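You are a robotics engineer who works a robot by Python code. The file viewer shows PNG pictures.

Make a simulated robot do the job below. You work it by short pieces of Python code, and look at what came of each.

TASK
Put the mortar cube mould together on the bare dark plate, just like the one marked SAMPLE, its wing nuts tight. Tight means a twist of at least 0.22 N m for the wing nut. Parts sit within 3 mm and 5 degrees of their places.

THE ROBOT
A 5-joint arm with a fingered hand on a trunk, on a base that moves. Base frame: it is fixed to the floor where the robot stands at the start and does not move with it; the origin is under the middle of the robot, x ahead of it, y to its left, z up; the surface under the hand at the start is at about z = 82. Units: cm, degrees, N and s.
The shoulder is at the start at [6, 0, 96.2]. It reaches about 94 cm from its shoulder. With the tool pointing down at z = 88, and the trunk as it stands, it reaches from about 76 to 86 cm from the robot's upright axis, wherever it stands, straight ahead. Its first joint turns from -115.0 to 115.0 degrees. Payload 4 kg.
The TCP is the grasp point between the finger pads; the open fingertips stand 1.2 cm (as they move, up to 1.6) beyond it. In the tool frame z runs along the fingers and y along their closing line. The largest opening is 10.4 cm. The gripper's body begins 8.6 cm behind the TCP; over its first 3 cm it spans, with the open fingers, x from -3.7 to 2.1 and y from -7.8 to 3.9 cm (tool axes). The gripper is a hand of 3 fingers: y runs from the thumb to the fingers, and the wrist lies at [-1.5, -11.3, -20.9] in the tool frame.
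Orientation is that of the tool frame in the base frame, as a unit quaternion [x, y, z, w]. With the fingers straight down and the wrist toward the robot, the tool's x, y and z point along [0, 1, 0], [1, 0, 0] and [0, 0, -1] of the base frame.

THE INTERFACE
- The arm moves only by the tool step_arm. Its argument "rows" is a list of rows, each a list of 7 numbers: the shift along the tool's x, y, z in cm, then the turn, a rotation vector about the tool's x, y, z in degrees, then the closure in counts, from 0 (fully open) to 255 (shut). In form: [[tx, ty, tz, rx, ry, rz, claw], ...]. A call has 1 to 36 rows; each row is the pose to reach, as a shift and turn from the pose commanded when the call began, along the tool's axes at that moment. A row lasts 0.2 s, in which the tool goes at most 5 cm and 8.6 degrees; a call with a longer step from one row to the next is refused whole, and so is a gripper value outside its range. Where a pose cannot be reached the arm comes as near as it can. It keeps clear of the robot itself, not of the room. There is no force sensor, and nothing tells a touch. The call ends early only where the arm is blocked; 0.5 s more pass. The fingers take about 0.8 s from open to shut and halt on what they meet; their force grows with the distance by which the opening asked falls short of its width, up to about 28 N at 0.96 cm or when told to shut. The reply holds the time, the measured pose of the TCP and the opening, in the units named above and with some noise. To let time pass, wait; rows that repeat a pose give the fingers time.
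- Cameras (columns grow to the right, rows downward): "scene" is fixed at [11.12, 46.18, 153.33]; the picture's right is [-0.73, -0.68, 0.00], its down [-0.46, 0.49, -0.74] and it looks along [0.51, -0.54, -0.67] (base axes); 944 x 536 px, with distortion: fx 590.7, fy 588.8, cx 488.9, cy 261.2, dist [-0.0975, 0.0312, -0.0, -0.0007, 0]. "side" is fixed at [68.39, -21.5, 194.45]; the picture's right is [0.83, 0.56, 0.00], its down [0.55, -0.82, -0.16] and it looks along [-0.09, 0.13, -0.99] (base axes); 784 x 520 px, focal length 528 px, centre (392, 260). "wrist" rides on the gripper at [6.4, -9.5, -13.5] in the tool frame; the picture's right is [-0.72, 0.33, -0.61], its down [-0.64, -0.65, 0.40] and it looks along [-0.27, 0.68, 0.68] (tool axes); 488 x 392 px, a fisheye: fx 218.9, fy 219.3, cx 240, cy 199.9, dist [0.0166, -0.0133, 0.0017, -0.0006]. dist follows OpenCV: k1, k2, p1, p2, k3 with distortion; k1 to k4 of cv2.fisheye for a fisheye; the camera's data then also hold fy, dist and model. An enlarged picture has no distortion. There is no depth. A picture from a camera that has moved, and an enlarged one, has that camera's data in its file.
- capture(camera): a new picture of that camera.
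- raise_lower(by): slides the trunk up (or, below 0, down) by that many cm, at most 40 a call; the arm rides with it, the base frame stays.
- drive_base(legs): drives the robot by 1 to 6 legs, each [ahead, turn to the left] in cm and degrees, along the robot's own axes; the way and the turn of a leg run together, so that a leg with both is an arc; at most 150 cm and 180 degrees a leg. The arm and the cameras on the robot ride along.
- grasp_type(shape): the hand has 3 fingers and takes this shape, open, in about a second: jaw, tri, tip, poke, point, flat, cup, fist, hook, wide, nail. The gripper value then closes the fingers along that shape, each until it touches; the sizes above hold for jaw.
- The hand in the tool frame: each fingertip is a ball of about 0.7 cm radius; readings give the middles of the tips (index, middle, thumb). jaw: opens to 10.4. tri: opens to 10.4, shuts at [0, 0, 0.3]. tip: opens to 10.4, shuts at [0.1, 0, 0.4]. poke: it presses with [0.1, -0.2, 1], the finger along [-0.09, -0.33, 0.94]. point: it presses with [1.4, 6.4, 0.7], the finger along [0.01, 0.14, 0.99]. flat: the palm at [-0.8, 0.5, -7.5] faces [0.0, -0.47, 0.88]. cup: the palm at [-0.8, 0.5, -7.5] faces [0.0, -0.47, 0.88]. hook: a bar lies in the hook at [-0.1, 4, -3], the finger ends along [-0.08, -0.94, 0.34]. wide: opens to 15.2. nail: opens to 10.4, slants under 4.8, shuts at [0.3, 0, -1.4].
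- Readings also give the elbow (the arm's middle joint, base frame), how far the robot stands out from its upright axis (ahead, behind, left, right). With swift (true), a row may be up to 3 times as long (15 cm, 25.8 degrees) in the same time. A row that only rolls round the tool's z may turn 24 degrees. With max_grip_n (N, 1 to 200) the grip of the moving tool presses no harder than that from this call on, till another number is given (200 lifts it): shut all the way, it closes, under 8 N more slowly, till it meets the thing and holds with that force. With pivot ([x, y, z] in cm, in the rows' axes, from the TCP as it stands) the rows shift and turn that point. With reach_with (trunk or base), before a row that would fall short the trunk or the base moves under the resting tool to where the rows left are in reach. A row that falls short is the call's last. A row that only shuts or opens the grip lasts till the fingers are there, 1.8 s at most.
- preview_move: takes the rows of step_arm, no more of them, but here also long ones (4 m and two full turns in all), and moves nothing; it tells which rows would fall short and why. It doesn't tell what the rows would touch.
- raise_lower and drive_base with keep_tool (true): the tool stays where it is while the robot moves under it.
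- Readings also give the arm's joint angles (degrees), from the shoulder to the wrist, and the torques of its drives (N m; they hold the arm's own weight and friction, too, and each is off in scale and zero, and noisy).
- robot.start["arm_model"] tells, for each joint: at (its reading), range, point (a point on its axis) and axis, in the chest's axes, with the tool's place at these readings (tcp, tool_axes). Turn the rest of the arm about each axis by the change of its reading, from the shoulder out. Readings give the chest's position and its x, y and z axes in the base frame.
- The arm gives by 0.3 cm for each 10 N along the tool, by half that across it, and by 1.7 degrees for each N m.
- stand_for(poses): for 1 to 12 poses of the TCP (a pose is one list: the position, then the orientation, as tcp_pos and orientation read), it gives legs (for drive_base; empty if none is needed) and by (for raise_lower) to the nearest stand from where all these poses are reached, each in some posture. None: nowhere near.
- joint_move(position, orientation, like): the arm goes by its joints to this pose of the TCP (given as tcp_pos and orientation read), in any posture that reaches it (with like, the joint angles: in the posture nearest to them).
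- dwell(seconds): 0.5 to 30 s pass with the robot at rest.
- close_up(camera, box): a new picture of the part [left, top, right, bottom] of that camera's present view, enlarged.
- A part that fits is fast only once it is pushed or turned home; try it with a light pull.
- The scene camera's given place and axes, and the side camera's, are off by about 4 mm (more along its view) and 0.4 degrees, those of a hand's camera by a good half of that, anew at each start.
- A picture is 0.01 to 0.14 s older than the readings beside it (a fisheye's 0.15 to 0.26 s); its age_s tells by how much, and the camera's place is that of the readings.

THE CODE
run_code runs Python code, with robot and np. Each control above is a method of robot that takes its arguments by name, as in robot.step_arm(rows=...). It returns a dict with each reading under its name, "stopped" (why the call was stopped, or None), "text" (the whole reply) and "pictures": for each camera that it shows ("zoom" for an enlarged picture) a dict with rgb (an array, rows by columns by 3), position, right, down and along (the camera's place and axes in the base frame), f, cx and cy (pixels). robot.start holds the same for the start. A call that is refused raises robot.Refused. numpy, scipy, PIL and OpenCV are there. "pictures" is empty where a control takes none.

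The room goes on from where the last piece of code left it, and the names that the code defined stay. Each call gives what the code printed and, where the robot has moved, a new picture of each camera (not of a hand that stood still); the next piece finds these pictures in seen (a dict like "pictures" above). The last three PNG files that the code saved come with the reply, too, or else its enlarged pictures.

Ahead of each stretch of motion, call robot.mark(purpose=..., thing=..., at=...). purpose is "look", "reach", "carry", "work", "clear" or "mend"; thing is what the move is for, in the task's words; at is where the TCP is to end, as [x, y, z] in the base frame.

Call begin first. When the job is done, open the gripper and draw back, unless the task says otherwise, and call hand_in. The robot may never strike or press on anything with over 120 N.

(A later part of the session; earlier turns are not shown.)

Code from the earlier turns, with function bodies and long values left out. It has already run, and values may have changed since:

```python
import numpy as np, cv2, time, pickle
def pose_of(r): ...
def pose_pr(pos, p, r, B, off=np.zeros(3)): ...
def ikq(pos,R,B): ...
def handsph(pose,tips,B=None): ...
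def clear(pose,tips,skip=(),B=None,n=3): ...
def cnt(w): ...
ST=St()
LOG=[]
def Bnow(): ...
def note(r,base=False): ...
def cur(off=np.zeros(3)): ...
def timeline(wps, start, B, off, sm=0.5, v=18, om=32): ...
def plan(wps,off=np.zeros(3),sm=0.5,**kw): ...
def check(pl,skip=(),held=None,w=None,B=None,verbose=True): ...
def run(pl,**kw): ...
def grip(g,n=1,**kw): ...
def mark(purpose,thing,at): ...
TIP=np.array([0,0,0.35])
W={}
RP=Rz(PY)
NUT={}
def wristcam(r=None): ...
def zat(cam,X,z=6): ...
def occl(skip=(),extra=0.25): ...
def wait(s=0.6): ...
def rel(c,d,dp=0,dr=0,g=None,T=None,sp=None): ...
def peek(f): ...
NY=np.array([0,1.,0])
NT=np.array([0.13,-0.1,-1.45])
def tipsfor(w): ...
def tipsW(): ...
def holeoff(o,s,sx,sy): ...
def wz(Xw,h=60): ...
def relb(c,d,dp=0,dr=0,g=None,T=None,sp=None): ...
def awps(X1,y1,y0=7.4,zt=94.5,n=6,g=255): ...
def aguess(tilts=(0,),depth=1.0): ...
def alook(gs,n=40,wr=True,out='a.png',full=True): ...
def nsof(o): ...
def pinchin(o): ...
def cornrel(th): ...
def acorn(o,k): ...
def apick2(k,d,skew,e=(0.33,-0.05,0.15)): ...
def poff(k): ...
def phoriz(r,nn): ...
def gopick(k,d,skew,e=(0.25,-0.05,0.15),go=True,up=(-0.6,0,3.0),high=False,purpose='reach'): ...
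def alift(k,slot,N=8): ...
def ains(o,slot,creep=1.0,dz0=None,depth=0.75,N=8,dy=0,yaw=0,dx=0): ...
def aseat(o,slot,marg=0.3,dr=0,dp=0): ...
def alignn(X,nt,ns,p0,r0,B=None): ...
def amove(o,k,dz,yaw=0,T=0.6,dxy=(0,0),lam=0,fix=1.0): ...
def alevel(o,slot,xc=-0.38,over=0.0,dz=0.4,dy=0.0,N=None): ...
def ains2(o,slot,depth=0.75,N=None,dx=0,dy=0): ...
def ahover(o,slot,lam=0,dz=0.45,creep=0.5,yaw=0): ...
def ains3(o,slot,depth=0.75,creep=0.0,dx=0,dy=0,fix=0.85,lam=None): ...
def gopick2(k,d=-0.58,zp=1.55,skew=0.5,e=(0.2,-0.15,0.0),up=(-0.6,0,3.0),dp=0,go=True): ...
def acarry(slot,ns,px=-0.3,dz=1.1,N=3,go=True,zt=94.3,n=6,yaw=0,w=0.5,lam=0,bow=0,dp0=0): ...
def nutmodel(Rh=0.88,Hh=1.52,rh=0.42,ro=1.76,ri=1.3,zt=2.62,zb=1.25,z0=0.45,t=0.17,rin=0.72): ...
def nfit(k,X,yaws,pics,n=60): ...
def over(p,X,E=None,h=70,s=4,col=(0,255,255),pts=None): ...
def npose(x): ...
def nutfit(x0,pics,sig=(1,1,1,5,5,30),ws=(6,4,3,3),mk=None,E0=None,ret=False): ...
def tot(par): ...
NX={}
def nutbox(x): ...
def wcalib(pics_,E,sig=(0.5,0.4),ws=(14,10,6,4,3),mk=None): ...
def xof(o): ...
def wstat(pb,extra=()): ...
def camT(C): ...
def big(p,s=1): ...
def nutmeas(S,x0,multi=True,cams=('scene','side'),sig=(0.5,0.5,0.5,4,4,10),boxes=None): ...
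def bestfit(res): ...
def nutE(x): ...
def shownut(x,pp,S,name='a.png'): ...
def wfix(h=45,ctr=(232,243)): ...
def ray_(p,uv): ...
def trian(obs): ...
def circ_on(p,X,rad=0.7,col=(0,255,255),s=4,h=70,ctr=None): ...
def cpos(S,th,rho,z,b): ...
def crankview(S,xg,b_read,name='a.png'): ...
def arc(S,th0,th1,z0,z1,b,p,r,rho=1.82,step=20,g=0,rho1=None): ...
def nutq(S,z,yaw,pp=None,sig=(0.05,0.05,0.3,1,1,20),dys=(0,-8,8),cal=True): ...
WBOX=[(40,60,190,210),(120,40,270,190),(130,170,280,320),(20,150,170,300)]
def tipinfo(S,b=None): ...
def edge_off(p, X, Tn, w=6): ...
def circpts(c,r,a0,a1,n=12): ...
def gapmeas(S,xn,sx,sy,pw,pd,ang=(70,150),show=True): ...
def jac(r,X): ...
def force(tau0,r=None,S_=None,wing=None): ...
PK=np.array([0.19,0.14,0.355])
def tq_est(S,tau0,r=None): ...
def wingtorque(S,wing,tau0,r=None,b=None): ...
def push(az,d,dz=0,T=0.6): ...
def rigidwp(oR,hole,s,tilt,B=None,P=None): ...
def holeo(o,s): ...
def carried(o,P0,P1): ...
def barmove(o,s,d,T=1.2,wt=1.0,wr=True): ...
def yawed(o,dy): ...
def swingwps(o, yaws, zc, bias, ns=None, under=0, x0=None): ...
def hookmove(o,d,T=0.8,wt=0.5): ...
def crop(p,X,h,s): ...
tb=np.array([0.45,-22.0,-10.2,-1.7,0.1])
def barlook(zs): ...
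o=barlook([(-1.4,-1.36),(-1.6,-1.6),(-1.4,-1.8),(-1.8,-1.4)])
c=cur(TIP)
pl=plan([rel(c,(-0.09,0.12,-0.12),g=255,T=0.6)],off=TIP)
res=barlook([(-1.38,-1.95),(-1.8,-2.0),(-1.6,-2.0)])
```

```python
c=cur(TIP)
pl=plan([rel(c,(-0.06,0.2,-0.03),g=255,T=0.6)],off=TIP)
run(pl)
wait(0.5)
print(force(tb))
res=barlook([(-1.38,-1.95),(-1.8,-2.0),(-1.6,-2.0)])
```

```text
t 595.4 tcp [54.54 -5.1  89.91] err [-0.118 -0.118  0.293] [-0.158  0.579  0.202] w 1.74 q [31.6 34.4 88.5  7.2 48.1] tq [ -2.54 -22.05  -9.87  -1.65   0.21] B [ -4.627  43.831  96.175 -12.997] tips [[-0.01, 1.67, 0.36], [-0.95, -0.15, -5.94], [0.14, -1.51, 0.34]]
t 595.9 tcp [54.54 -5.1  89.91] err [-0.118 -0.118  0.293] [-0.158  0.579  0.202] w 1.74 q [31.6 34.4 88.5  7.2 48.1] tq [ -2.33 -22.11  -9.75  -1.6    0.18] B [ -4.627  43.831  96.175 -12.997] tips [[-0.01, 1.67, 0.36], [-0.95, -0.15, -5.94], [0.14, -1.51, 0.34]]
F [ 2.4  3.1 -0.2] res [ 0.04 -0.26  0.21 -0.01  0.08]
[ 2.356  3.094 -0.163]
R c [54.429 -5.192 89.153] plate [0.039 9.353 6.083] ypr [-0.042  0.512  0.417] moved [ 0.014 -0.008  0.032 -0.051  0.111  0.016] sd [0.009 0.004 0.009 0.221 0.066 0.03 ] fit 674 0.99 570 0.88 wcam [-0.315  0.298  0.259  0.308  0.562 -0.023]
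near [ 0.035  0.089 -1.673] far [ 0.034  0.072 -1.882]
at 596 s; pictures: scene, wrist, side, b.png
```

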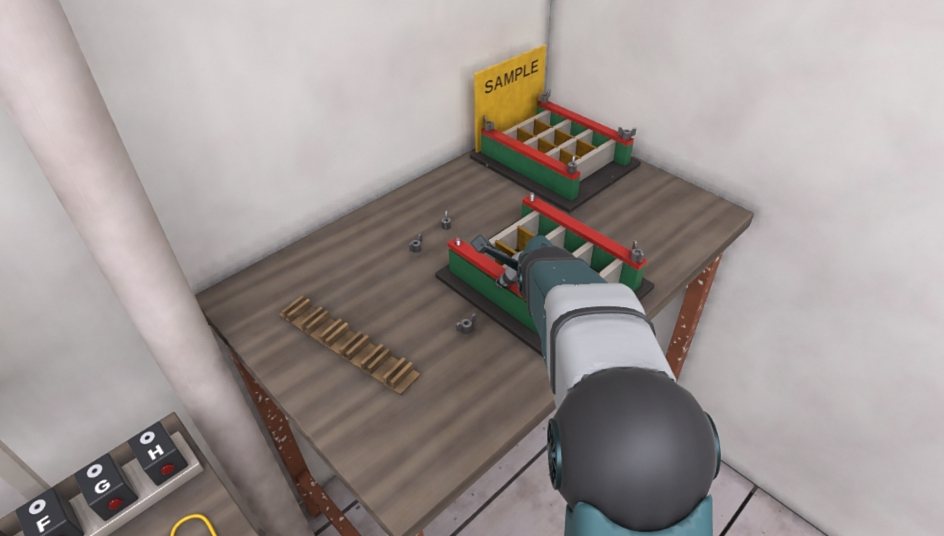

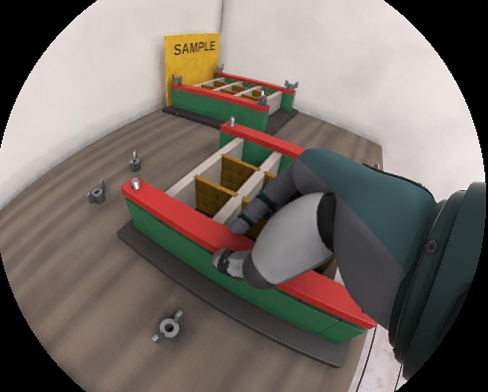

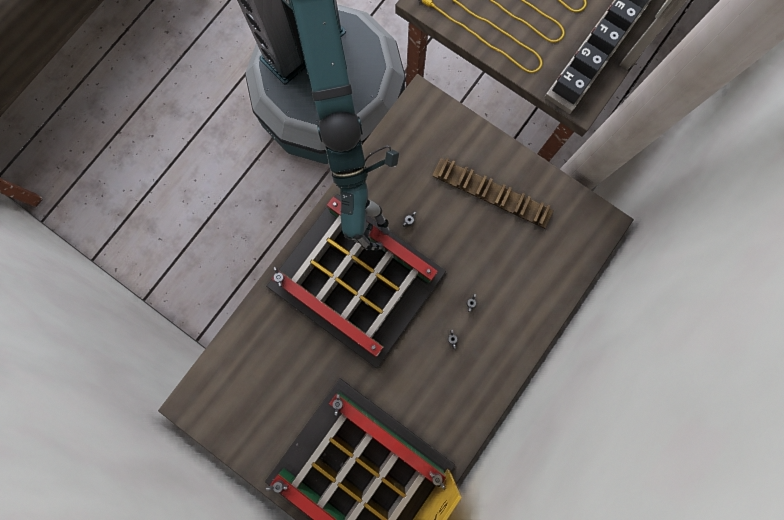

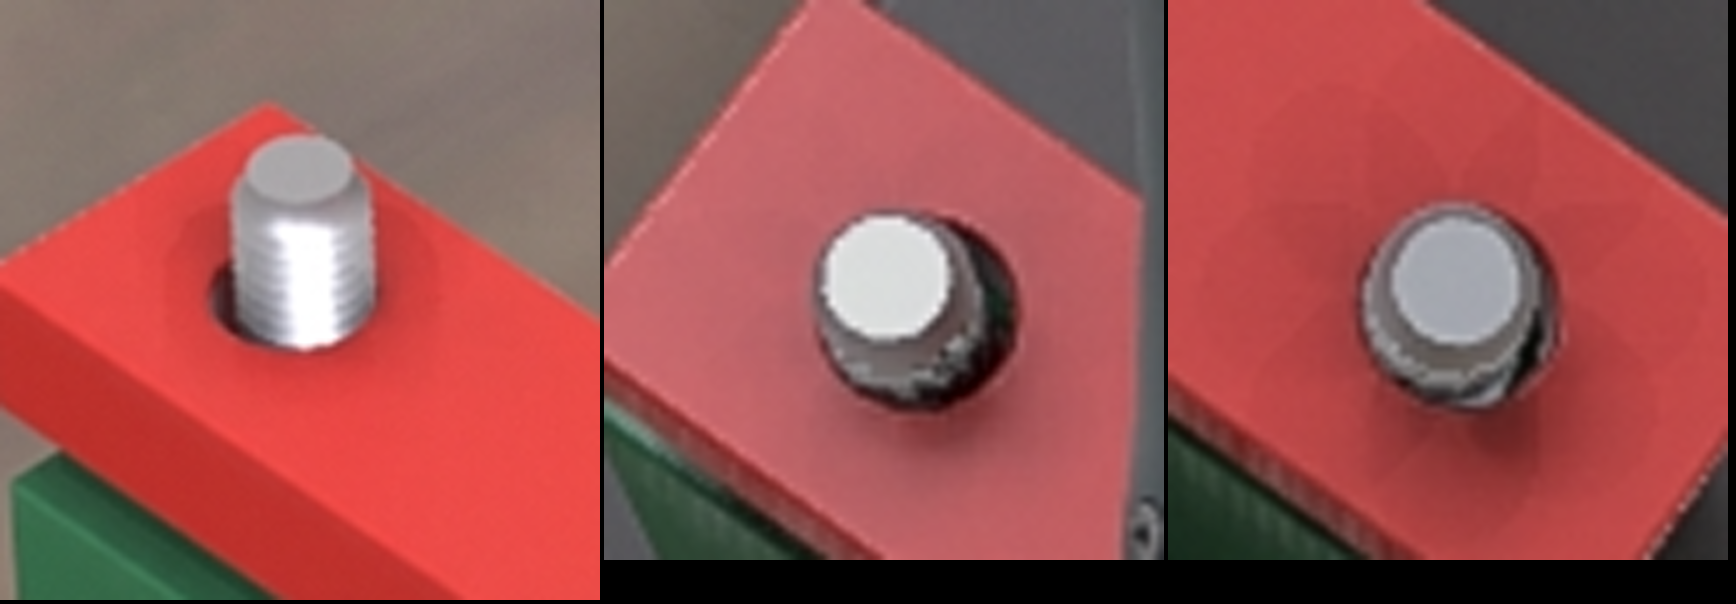

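```python
c=cur(TIP)
pl=plan([rel(c,(-0.05,-0.14,-0.72),g=255,T=0.8)],off=TIP)
run(pl)
wait(0.5)
print(force(tb))
res=barlook([(-2.4,-2.4),(-2.2,-2.4),(-2.4,-2.2)])
```

```text
t 597.4 tcp [54.6  -5.08 89.27] err [-0.002  0.039  0.373] [-0.301  0.57   0.386] w 1.75 q [31.7 34.9 88.7  6.5 48.1] tq [ -1.46 -22.33  -9.59  -1.65   0.21] B [ -4.627  43.83   96.175 -12.997] tips [[0.04, 1.65, 0.4], [-0.95, -0.15, -5.94], [0.14, -1.46, 0.22]]
t 597.9 tcp [54.6  -5.08 89.27] err [-0.002  0.039  0.373] [-0.158  0.58   0.311] w 1.75 q [31.7 34.9 88.7  6.5 48.1] tq [ -1.44 -21.58  -9.86  -1.66   0.15] B [ -4.628  43.83   96.175 -12.997] tips [[0.04, 1.65, 0.4], [-0.95, -0.15, -5.94], [0.14, -1.46, 0.22]]
F [ 2.4  1.4 -0.9] res [ 0.03 -0.16  0.13 -0.01  0.04]
[ 2.368  1.398 -0.868]
R c [54.424 -5.196 88.577] plate [0.034 9.349 5.507] ypr [-0.038 -0.213  1.169] moved [ 0.071 -0.041  0.253  0.642 -0.028  0.012] sd [0.009 0.004 0.009 0.218 0.07  0.029] fit 655 0.98 610 0.82 wcam [-0.238  0.385  0.338 -0.01   0.398 -0.146]
near [ 0.036  0.089 -2.397] far [ 0.036  0.074 -2.31 ]
at 598 s; pictures: scene, wrist, side, b.png
```

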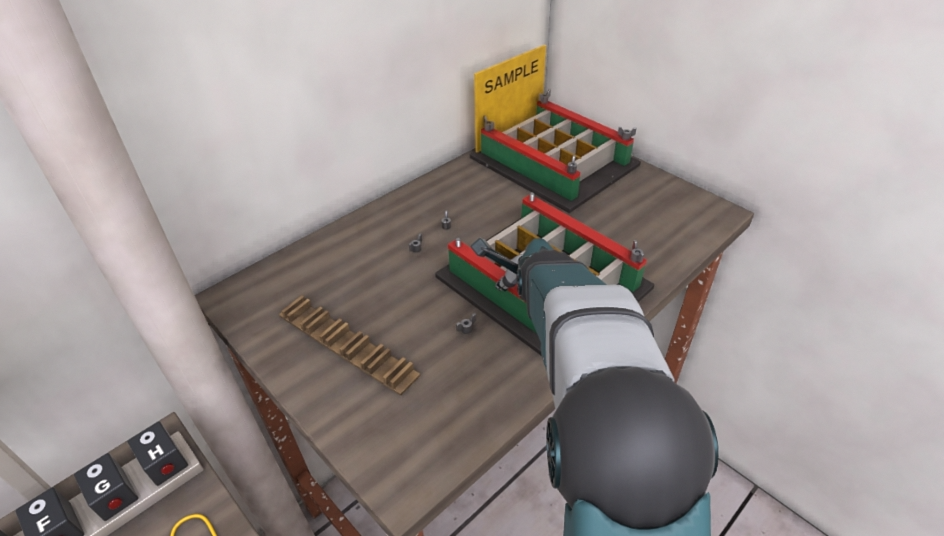

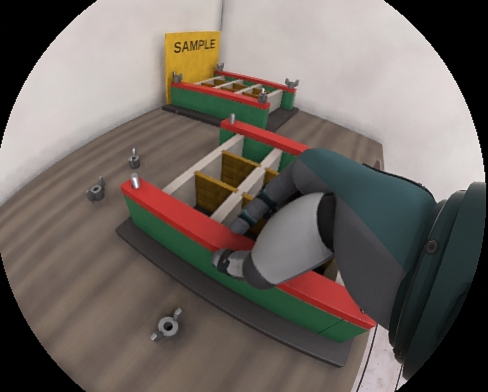

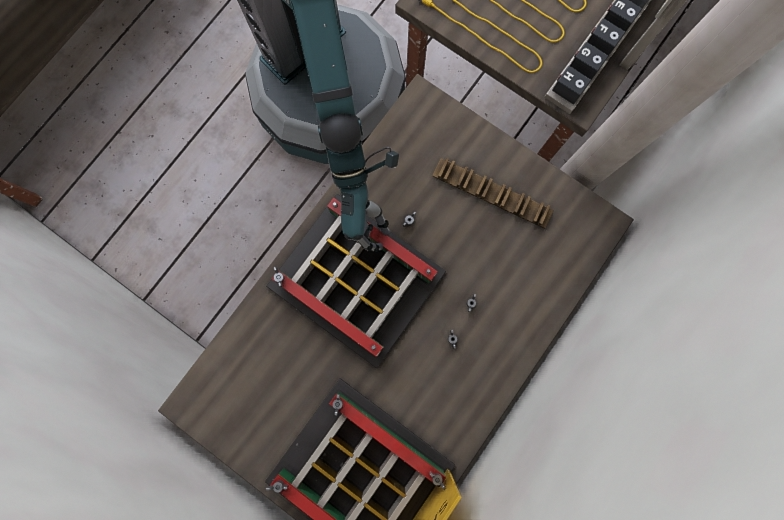

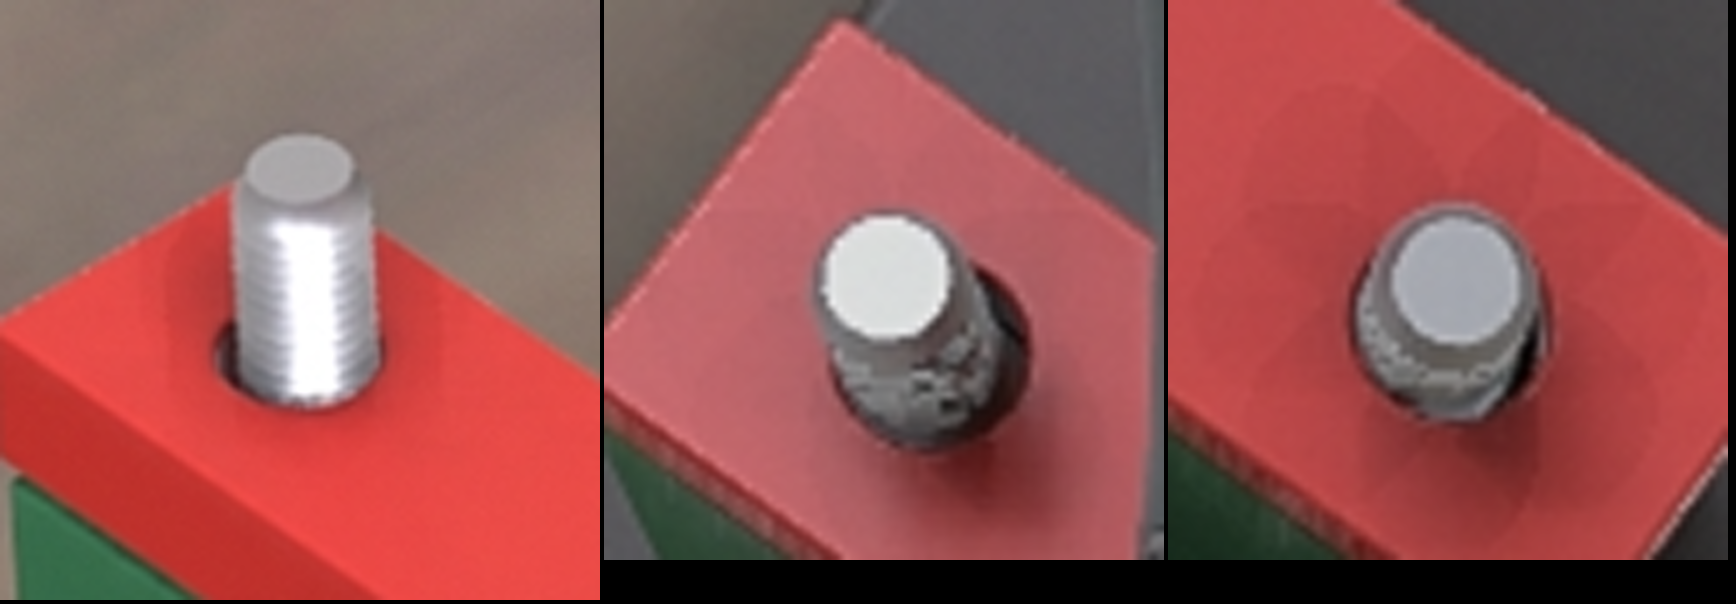

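```python
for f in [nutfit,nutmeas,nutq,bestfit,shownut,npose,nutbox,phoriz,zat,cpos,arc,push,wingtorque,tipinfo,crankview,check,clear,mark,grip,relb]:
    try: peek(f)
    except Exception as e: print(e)
print(NX, NUT)
print(list(W.keys()))
print({k:W[k] for k in W if k.startswith('n')})
print(NT,NY,PK,WBOX)
```

```text
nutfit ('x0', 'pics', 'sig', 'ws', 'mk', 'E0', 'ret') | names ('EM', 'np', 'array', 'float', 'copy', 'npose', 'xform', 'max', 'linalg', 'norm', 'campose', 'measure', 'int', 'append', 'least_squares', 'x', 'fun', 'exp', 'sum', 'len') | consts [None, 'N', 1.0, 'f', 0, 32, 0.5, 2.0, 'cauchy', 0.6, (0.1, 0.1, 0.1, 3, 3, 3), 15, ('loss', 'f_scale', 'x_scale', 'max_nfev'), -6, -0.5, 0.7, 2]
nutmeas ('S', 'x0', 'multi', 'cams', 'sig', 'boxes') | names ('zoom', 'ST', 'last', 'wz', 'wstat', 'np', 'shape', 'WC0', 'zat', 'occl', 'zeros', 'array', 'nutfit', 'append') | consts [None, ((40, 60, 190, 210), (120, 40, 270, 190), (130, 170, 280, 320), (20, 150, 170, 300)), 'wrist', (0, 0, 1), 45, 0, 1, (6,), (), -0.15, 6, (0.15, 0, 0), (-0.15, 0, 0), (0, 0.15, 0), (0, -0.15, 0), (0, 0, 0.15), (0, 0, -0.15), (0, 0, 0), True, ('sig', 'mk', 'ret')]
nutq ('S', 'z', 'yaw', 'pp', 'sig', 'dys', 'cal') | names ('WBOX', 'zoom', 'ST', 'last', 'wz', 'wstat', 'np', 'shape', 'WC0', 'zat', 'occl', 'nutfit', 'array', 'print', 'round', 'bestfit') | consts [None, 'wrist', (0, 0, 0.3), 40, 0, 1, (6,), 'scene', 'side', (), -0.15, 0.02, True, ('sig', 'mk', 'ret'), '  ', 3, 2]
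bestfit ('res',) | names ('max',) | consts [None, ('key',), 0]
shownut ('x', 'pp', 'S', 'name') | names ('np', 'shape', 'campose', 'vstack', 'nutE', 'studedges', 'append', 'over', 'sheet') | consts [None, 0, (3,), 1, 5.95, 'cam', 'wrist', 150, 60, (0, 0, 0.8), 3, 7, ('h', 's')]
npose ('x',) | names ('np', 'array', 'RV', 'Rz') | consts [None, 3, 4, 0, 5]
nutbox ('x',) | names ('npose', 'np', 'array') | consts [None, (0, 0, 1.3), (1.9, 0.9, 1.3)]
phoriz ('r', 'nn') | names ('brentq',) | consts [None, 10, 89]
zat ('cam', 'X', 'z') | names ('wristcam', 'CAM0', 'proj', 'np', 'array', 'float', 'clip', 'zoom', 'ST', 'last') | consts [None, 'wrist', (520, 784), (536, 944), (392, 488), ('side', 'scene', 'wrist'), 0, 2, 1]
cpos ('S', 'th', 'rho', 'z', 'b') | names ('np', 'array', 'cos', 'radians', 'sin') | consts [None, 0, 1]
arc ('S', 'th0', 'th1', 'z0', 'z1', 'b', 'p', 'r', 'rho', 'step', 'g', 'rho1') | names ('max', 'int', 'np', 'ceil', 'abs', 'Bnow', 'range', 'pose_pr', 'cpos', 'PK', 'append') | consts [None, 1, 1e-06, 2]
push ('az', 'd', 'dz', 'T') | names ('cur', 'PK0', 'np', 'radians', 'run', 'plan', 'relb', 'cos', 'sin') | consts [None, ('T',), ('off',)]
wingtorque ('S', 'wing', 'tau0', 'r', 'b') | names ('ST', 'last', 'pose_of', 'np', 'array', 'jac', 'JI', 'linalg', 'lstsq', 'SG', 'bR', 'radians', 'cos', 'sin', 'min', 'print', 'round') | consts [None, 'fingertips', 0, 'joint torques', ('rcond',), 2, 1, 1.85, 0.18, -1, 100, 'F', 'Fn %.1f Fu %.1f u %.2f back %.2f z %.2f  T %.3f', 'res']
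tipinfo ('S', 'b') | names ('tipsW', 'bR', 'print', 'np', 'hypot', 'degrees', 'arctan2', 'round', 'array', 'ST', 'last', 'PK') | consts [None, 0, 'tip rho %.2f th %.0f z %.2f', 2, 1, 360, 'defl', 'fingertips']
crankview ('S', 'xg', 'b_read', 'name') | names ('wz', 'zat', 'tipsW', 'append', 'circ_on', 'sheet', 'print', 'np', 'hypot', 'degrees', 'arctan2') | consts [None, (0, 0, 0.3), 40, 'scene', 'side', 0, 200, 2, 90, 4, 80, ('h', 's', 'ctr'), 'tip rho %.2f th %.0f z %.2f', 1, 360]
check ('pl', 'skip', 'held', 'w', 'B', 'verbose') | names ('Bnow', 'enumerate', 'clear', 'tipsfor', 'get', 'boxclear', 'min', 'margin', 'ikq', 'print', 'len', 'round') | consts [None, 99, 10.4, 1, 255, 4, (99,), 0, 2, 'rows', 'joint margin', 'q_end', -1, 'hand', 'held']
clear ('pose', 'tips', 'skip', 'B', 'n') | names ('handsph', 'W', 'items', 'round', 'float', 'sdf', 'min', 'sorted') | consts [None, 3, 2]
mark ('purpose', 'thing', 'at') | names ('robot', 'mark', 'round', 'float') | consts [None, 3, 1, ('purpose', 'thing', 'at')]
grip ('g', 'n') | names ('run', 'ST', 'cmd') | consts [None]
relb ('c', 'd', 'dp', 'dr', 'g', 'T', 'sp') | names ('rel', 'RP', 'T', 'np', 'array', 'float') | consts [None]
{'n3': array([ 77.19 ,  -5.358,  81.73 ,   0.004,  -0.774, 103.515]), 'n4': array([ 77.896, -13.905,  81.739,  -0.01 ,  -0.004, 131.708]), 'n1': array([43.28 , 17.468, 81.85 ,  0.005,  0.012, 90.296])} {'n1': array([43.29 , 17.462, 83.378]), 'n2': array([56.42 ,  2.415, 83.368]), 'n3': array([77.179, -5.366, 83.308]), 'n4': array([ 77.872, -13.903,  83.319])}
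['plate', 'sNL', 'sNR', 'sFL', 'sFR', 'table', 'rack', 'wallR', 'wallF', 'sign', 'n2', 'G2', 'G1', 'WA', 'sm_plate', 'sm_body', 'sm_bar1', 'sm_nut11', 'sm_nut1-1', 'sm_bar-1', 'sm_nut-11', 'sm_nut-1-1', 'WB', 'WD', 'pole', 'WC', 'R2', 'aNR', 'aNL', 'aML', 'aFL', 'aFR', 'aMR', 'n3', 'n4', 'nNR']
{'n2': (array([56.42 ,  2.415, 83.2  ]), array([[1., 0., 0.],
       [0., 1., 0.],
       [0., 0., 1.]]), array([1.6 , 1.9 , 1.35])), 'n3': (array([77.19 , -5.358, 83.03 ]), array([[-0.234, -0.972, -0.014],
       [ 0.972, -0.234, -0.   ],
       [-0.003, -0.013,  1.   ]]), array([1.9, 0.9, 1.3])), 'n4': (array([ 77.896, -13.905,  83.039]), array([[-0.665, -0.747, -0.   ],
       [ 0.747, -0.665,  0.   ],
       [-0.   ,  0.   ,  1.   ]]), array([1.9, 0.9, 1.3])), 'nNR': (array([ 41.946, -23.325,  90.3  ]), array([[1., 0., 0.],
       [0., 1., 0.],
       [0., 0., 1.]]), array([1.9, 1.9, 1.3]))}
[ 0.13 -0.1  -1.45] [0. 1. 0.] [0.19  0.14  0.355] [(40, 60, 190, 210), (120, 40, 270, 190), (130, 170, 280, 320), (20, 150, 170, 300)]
at 598 s; pictures: none, as the robot has not moved
```

```python
X=np.array([56.42,2.415,81.85])
ps=[zat('scene',X+[0,0,1.2]),zat('side',X+[0,0,1.2])]
out=[]
for yw in (60,80,90,100,120):
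    r_=nutfit(np.array([56.42,2.415,81.85,0,0,yw]),ps,sig=(0.5,0.5,0.1,0.5,0.5,30),ret=True)
    print(r_); out.append(r_)
```

```text
(array([56.362,  2.432, 81.827,  0.251,  0.051, 63.314]), np.float64(131.04228618752762), 176)
(array([56.393,  2.436, 81.835,  0.312, -1.081, 82.255]), np.float64(219.61652516826345), 290)
(array([56.393,  2.436, 81.835,  0.312, -1.084, 82.248]), np.float64(220.01521620104987), 290)
(array([56.348,  2.409, 81.828, -0.738,  0.634, 96.025]), np.float64(138.0287167698287), 225)
(array([ 56.367,   2.478,  81.837,   1.944,  -0.201, 119.432]), np.float64(120.87492449368776), 173)
at 598 s; pictures: 1729_zoom.png, 1730_zoom.png
```

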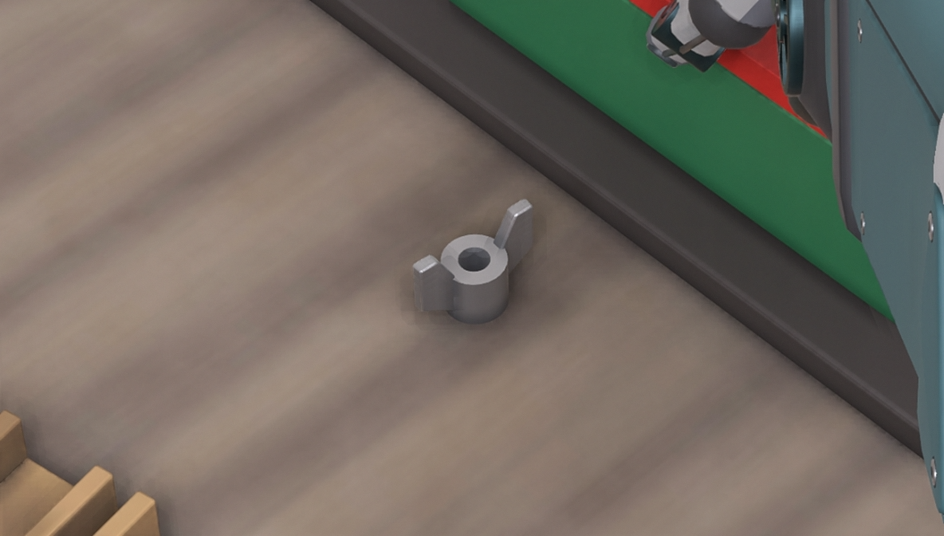

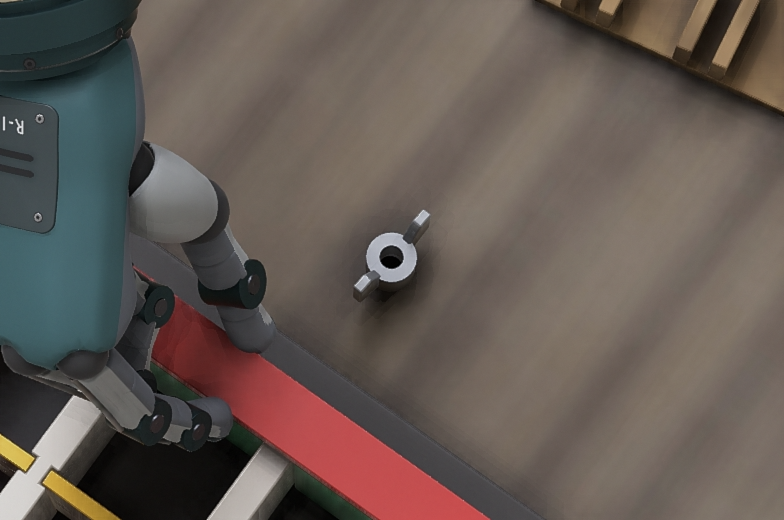

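```python
NX['n2']=np.array([56.393,2.436,81.85,0,0,82.25])
W['n2']=nutbox(NX['n2'])
W['R1']=(np.array([54.424,-5.196,88.535]),RP.copy(),np.array([13.09,1.1,0.475]))
B=Bnow()
for r in (-25,-16,-8,0,8,16,25):
    p=phoriz(r,NY)
    ps_=pose_pr(np.array([56.393,2.436,83.05]),p,r,B,NT)
    R=ps_[1]
    print(r,round(p,1),'pinch az',np.degrees(np.arctan2(R[1,1],R[0,1])).round(1),'z',R[:,2].round(2),ikq(ps_,B) if True else '')
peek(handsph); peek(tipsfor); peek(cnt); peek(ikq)
print([ (l if not isinstance(l,dict) else list(l.keys())) for l in LOG[-1:]])
```

```text
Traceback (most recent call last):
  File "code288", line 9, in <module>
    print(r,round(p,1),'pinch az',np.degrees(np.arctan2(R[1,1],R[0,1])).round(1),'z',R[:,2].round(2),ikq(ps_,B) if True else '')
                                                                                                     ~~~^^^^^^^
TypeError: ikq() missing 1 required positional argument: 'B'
at 598 s; pictures: none, as the robot has not moved
```

```python
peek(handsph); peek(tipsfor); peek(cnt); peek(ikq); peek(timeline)
for r in (-25,-16,-8,0,8,16,25):
    p=phoriz(r,NY)
    ps_=pose_pr(np.array([56.393,2.436,83.05]),p,r,B,NT)
    R=ps_[1]
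    print(r,round(p,1),'pinch az',np.degrees(np.arctan2(R[1,1],R[0,1])).round(1),'z',R[:,2].round(2),np.round(ikq(ps_[0],ps_[1],B),1))
print(type(LOG),len(LOG),type(LOG[-1]))
print(LOG[-1].keys() if isinstance(LOG[-1],dict) else LOG[-1])
```

```text
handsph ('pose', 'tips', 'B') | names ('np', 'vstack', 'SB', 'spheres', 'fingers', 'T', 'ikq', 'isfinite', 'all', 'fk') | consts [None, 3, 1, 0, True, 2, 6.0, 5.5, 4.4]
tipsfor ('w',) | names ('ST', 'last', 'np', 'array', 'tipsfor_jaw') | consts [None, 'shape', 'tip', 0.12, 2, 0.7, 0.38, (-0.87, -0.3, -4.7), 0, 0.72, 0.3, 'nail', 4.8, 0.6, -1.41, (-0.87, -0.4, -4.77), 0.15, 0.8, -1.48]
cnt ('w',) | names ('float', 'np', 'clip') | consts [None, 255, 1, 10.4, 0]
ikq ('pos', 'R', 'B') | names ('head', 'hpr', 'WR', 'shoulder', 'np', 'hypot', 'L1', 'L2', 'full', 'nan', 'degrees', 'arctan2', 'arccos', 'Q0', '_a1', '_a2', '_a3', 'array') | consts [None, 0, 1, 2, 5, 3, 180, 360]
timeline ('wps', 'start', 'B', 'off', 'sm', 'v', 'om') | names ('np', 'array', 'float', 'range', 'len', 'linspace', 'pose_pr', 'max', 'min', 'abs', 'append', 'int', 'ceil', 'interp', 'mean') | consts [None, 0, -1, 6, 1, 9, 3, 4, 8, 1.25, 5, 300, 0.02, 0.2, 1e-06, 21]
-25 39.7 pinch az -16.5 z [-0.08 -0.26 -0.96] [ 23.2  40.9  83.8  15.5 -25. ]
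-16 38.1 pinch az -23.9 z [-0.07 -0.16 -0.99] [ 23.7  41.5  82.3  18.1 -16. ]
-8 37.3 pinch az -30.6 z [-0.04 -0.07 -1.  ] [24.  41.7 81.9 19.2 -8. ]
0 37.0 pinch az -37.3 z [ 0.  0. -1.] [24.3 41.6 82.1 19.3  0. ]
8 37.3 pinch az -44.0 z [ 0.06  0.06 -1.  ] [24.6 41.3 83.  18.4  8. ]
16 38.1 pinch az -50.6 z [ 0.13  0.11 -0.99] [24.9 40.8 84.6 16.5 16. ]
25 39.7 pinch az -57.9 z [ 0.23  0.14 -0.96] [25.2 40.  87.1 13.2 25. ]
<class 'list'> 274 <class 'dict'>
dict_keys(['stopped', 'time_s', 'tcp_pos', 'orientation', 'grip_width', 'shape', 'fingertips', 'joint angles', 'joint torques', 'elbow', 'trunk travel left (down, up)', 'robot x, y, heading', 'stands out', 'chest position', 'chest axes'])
at 598 s; pictures: none, as the robot has not moved
```

```python
for i,l in enumerate(LOG):
    if l.get('shape')=='nail' and i>150:
        P,R=pose_of(l)
        ft=np.array(l['fingertips'])
        print(i,l['time_s'],np.round(P,2),'w',l['grip_width'],'tips',np.round(P+R@ft[0],2),np.round(P+R@ft[2],2),ft[0],ft[2],'q',l['joint angles'],l['robot x, y, heading'])
```

```text
201 463.4 [47.81 15.   89.07] w 9.91 tips [53.36 14.75 88.76] [41.92 15.2  88.89] [0.08 5.56 0.27] [ 0.06 -5.89  0.2 ] q [16.6, 12.8, 0.0, 116.2, 0.0, 8.8, -35.3] [-4.92, 43.94, -13.0]
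202 465.9 [43.27 17.25 84.23] w 3.05 tips [45.26 16.66 85.59] [41.34 18.5  85.75] [ 0.18  2.05 -1.39] [ 0.17 -2.28 -1.54] q [19.1, 12.1, 0.0, 124.5, 0.0, 6.5, -8.8] [-4.92, 43.94, -13.0]
203 467.8 [43.37 16.99 81.98] w 3.05 tips [45.51 16.32 83.34] [41.4  18.28 83.49] [ 0.19  2.22 -1.39] [ 0.18 -2.34 -1.53] q [19.4, 15.0, 0.0, 125.4, 0.0, 2.4, -8.7] [-4.92, 43.94, -13.0]
204 469.5 [43.16 17.03 81.95] w 1.21 tips [44.39 16.9  83.35] [42.03 18.08 83.43] [ 0.28  1.16 -1.44] [ 0.33 -1.48 -1.51] q [19.4, 15.1, 0.0, 125.5, 0.0, 2.3, -8.6] [-4.92, 43.94, -13.0]
205 470.0 [43.16 17.04 81.95] w 1.2 tips [44.39 16.91 83.35] [42.03 18.09 83.43] [ 0.28  1.16 -1.44] [ 0.33 -1.48 -1.51] q [19.4, 15.1, 0.0, 125.5, 0.0, 2.3, -8.6] [-4.92, 43.94, -13.0]
206 471.8 [43.31 17.06 83.81] w 1.1 tips [44.57 16.94 85.1 ] [42.18 18.11 85.29] [ 0.31  1.18 -1.33] [ 0.33 -1.48 -1.51] q [19.4, 12.8, 0.0, 124.7, 0.0, 5.6, -8.7] [-4.92, 43.94, -13.0]
207 472.3 [43.31 17.06 83.81] w 1.1 tips [44.57 16.94 85.1 ] [42.18 18.11 85.29] [ 0.31  1.18 -1.33] [ 0.33 -1.48 -1.51] q [19.4, 12.8, 0.0, 124.7, 0.0, 5.6, -8.7] [-4.92, 43.94, -13.0]
208 476.0 [ 41.61 -23.56  91.42] w 1.06 tips [ 42.67 -24.24  92.71] [ 40.97 -22.21  92.91] [ 0.31  1.18 -1.33] [ 0.18 -1.46 -1.51] q [46.3, 57.1, 0.0, 37.4, 0.0, 48.4, -8.6] [-4.92, 43.94, -13.0]
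209 476.5 [ 41.63 -23.56  91.37] w 1.06 tips [ 42.69 -24.24  92.66] [ 40.99 -22.21  92.86] [ 0.31  1.18 -1.33] [ 0.18 -1.46 -1.51] q [46.3, 57.2, 0.0, 37.3, 0.0, 48.5, -8.6] [-4.92, 43.94, -13.0]
210 478.3 [ 41.96 -23.46  90.92] w 1.06 tips [ 43.06 -24.    92.24] [ 41.26 -22.06  92.33] [ 0.31  1.18 -1.33] [ 0.18 -1.46 -1.51] q [45.9, 54.0, 0.0, 44.9, 0.0, 41.2, -11.8] [-4.92, 43.94, -13.0]
211 480.4 [ 41.97 -23.4   90.18] w 1.06 tips [ 43.07 -23.94  91.5 ] [ 41.27 -22.    91.59] [ 0.31  1.18 -1.33] [ 0.18 -1.46 -1.51] q [45.9, 53.9, 0.0, 46.1, 0.0, 40.1, -11.8] [-4.92, 43.94, -13.0]
212 482.2 [ 41.8  -23.48  90.02] w 1.05 tips [ 42.9  -24.02  91.34] [ 41.1  -22.08  91.43] [ 0.31  1.18 -1.33] [ 0.18 -1.46 -1.51] q [45.9, 54.1, 0.0, 46.2, 0.0, 39.8, -11.8] [-4.92, 43.94, -13.0]
213 483.7 [ 41.86 -23.54  89.7 ] w 1.08 tips [ 42.96 -24.08  91.02] [ 41.16 -22.14  91.11] [ 0.31  1.18 -1.33] [ 0.18 -1.46 -1.51] q [46.0, 54.2, 0.0, 46.5, 0.0, 39.2, -11.8] [-4.92, 43.94, -13.0]
214 485.0 [ 41.84 -23.5   89.69] w 3.27 tips [ 43.6  -24.93  91.15] [ 40.44 -21.4   91.08] [ 0.23  2.29 -1.41] [ 0.1  -2.44 -1.52] q [46.0, 54.1, 0.0, 46.8, 0.0, 39.1, -11.9] [-4.92, 43.94, -13.0]
215 487.3 [ 41.94 -23.44  95.43] w 3.26 tips [ 43.7  -24.87  96.89] [ 40.65 -21.36  96.83] [ 0.23  2.29 -1.41] [ 0.17 -2.36 -1.53] q [46.0, 54.0, 0.0, 37.4, 0.0, 48.6, -11.8] [-4.92, 43.94, -13.0]
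235 526.3 [47.68 14.92 87.69] w 9.47 tips [53.27 14.64 87.34] [42.09 14.98 87.49] [0.04 5.6  0.31] [-0.03 -5.59  0.28] q [16.8, 13.9, 0.0, 117.4, 0.0, 6.4, -35.7] [-4.92, 43.93, -13.0]
236 528.9 [47.57 14.9  83.31] w 3.43 tips [49.96 15.54 84.46] [45.1  15.63 84.66] [ 0.21  2.36 -1.36] [ 0.06 -2.5  -1.48] q [16.9, 18.7, 0.0, 119.5, 0.0, -0.5, -35.8] [-4.92, 43.93, -13.0]
237 531.1 [48.   14.78 81.68] w 3.38 tips [50.39 15.42 82.83] [45.57 15.55 83.08] [ 0.21  2.36 -1.36] [ 0.08 -2.47 -1.54] q [16.9, 21.3, 0.0, 119.2, 0.0, -2.8, -35.7] [-4.92, 43.93, -13.0]
238 532.8 [47.98 14.82 81.73] w 1.78 tips [49.57 15.57 82.95] [46.3  15.68 83.  ] [ 0.26  1.55 -1.45] [ 0.24 -1.72 -1.47] q [16.9, 21.2, 0.0, 119.2, 0.0, -2.7, -35.7] [-4.92, 43.94, -13.0]
239 534.9 [48.03 14.65 83.09] w 1.66 tips [49.63 15.34 84.13] [46.38 15.63 84.4 ] [ 0.27  1.56 -1.26] [ 0.34 -1.7  -1.55] q [16.9, 19.4, 0.0, 118.7, 0.0, -0.5, -35.8] [-4.92, 43.93, -13.0]
240 539.4 [51.13 -9.39 88.95] w 1.61 tips [52.9  -8.96 89.95] [49.79 -8.   90.25] [ 0.47  1.55 -1.3 ] [ 0.34 -1.7  -1.55] q [32.4, 40.3, 0.0, 73.3, 0.0, 23.8, -35.8] [-4.92, 43.93, -13.0]
241 541.3 [50.96 -9.37 87.99] w 1.61 tips [52.73 -8.94 88.99] [49.62 -7.98 89.28] [ 0.47  1.55 -1.3 ] [ 0.34 -1.7  -1.55] q [32.5, 40.6, 0.0, 74.5, 0.0, 22.2, -35.9] [-4.92, 43.93, -13.0]
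242 542.6 [50.99 -9.41 87.82] w 3.35 tips [53.53 -9.45 88.92] [48.88 -7.87 89.17] [ 0.23  2.43 -1.31] [ 0.23 -2.48 -1.56] q [32.5, 40.7, 0.0, 74.5, 0.0, 22.2, -35.9] [-4.92, 43.93, -13.0]
243 544.5 [50.9  -9.34 92.07] w 3.35 tips [53.44 -9.38 93.17] [48.79 -7.8  93.42] [ 0.23  2.43 -1.31] [ 0.23 -2.48 -1.56] q [32.5, 38.3, 0.0, 71.6, 0.0, 27.5, -35.9] [-4.92, 43.93, -13.0]
at 598 s; pictures: none, as the robot has not moved
```

```python
c=cur()
rN=-10; pN=phoriz(rN,NY)
g36=cnt(3.6)
hov=pose_pr(np.array([56.55,2.45,83.05+9.5]),pN,rN,Bnow(),NT)[0]
print(hov)
w1=rel(c,(0,0,2.6),g=g36)
w2=[hov[0],hov[1],92.0,pN,rN,g36]
w1b=[c[0]+0.3,c[1]+2,93.0,c[3]-2,c[4]-12,g36]
g0=ST.g; ST.g=g36
pl=plan([w1,w1b,w2]); ST.g=g0
check(pl[3:])
check(pl,skip=('R1',))
```

```text
[56.501  2.155 91.122]
rows 11 joint margin 49.8 q_end [ 23.833  35.033  75.366  32.184 -10.   ] hand [(2.85, 'R1', 0), (3.89, 'G1', 0), (3.97, 'WD', 0), (5.5, 'WC', 0), (6.62, 'n2', 10)] held []
rows 14 joint margin 49.8 q_end [ 23.833  35.033  75.366  32.184 -10.   ] hand [(1.17, 'G1', 0), (1.3, 'WD', 0), (2.81, 'WC', 0), (3.04, 'aML', 0), (6.62, 'n2', 13)] held []
at 598 s; pictures: none, as the robot has not moved
```

```python
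mark('clear','red clamp bar',[w2[0],w2[1],w2[2]])
grip(g36,1)
pl=plan([w1,w1b,w2])
run(pl)
mark('reach','wing nut',[56.5,2.2,81.7])
r=robot.grasp_type(shape='nail'); note(r); ST.g=0
W.pop('R1')
res=barlook([(-2.4,-2.4)])
W['R1']=(res[0],res[1],np.array([13.09,1.1,0.475]))
```

```text
t 599.9 tcp [54.64 -5.13 89.06] err [ 0.038 -0.011  0.163] [-0.158  0.58   0.311] w 3.8 q [31.6 35.  88.7  6.4 48.1] tq [  0.79 -19.18  -7.77  -0.91   0.02] B [ -4.628  43.83   96.176 -12.997] tips [[-0.01, 2.39, 0.42], [-0.9, -0.4, -4.8], [-0.03, -2.63, 0.27]]
t 603.1 tcp [56.45  2.27 92.18] err [-0.051  0.115  0.18 ] [-0.149  0.269  0.558] w 3.8 q [ 23.8  34.8  75.5  32.5 -10.6] tq [  0.23 -19.88  -7.83  -0.76   0.09] B [ -4.628  43.83   96.176 -12.997] tips [[-0.01, 2.39, 0.42], [-0.9, -0.4, -4.8], [-0.03, -2.63, 0.27]]
R c [54.439 -5.203 88.524] plate [0.049 9.343 5.454] ypr [ 0.052  0.078 -1.619] moved [-0.008  0.008 -0.062 -0.272 -0.04   0.001] sd [0.01  0.003 0.016 0.282 0.07  0.02 ] fit 438 0.98 616 0.86 wcam [ 0.113  0.457  0.305  0.318 -0.081  0.376]
near [ 0.049  0.042 -2.39 ] far [ 0.049  0.063 -2.422]
at 604 s; pictures: scene, wrist, side, b.png
```

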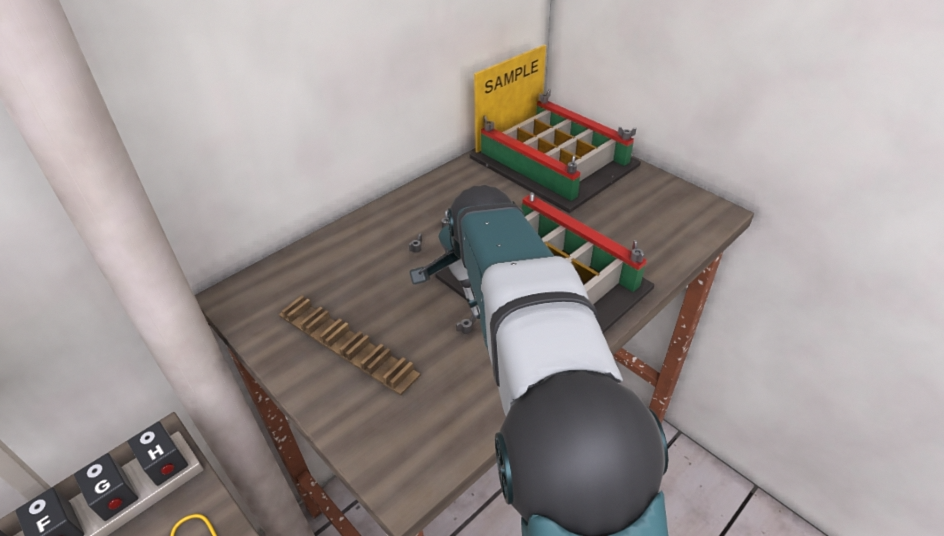

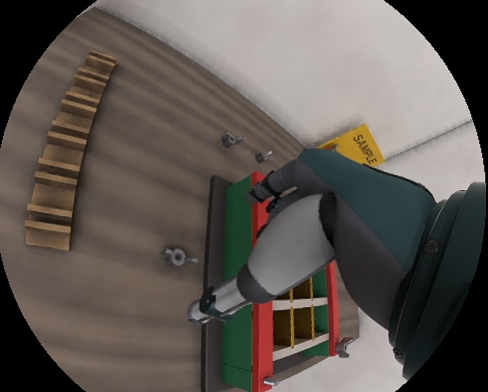

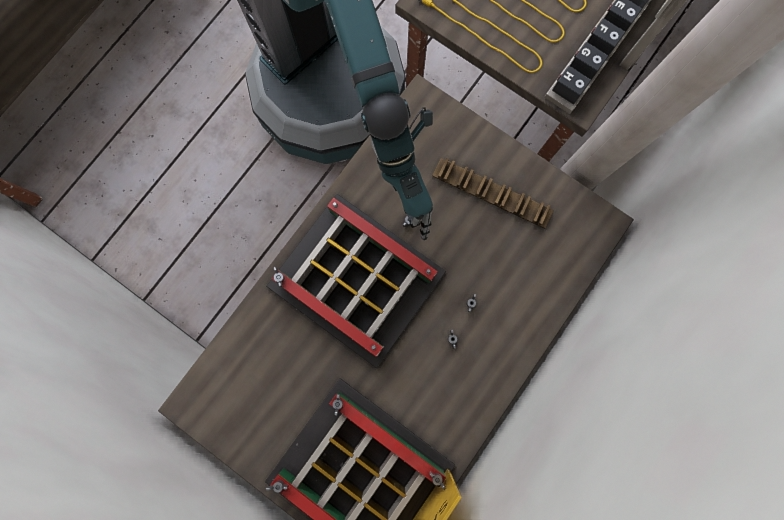

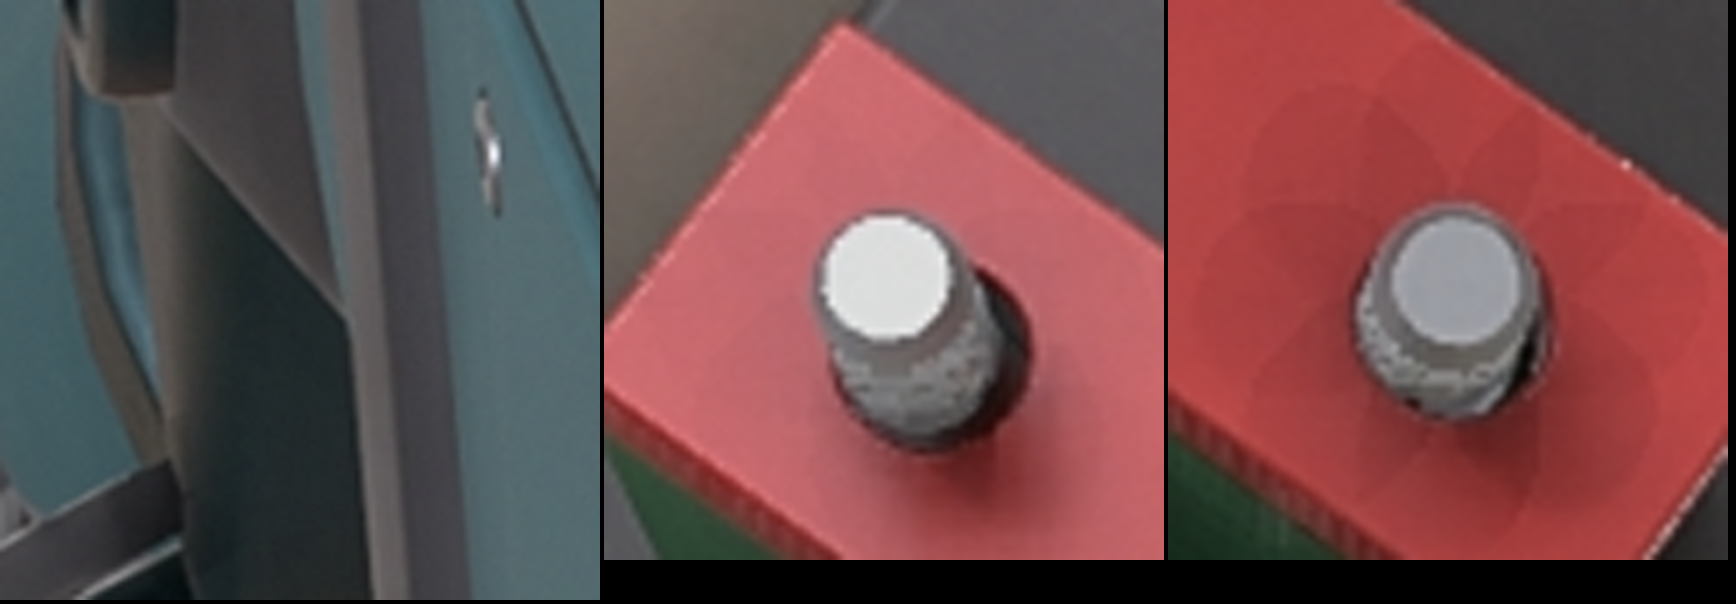

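```python
W['R1']=(np.array([54.439,-5.203,88.53]),RP.copy(),np.array([13.09,1.1,0.475]))
g30=cnt(3.0)
hub=NX['n2'][:3].copy()
tgt=hub+[0.15,0.02,0]
pl=plan([[tgt[0],tgt[1],89.5,pN,rN,g30,0.7],[tgt[0],tgt[1],85.2,pN,rN,g30,0.7]],off=NT)
check(pl,skip=('n2',))
plf=[(pose_pr(np.array([tgt[0],tgt[1],83.05]),pN,rN,Bnow(),NT),g30)]
print(type(pl[0]),len(pl[0]))
```

```text
rows 8 joint margin 53.1 q_end [ 23.832  40.105  80.775  21.703 -10.   ] hand [(2.59, 'table', 7), (3.04, 'plate', 7), (3.1, 'G1', 6), (3.15, 'R1', 5), (5.72, 'sFL', 0)] held []
<class 'tuple'> 2
at 604 s; pictures: none, as the robot has not moved
```

```python
run(pl)
t=tipsW(); print(t)
pw=wz(hub+[0,0,1.5],45)
ps=[zat('scene',hub+[0,0,2]),zat('side',hub+[0,0,2])]
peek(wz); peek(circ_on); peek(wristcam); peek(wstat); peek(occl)
```

```text
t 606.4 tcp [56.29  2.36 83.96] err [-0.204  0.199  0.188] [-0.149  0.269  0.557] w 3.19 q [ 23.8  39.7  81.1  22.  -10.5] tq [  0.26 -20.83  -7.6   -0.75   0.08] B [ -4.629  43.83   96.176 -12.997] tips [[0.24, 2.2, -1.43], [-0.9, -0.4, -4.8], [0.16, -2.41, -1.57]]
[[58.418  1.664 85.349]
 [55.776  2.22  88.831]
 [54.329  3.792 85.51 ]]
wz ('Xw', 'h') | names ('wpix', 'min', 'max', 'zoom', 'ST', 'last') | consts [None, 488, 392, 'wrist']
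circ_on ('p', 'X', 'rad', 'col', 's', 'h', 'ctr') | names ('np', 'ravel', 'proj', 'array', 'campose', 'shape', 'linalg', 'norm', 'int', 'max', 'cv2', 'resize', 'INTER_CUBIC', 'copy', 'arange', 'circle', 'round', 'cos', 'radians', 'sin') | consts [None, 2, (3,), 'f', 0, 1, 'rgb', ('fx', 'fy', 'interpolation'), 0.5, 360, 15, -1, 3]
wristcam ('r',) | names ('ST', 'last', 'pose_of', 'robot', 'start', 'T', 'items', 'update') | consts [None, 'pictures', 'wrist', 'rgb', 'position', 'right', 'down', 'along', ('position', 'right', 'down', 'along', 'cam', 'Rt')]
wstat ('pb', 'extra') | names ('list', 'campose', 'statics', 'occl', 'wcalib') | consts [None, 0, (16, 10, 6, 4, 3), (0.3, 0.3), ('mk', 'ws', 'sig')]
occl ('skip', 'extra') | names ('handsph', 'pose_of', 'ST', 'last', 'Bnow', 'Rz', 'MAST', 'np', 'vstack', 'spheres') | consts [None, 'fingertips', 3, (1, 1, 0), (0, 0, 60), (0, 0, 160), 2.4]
at 606 s; pictures: scene, wrist, side, 1747_zoom.png, 1748_zoom.png, 1749_zoom.png
```

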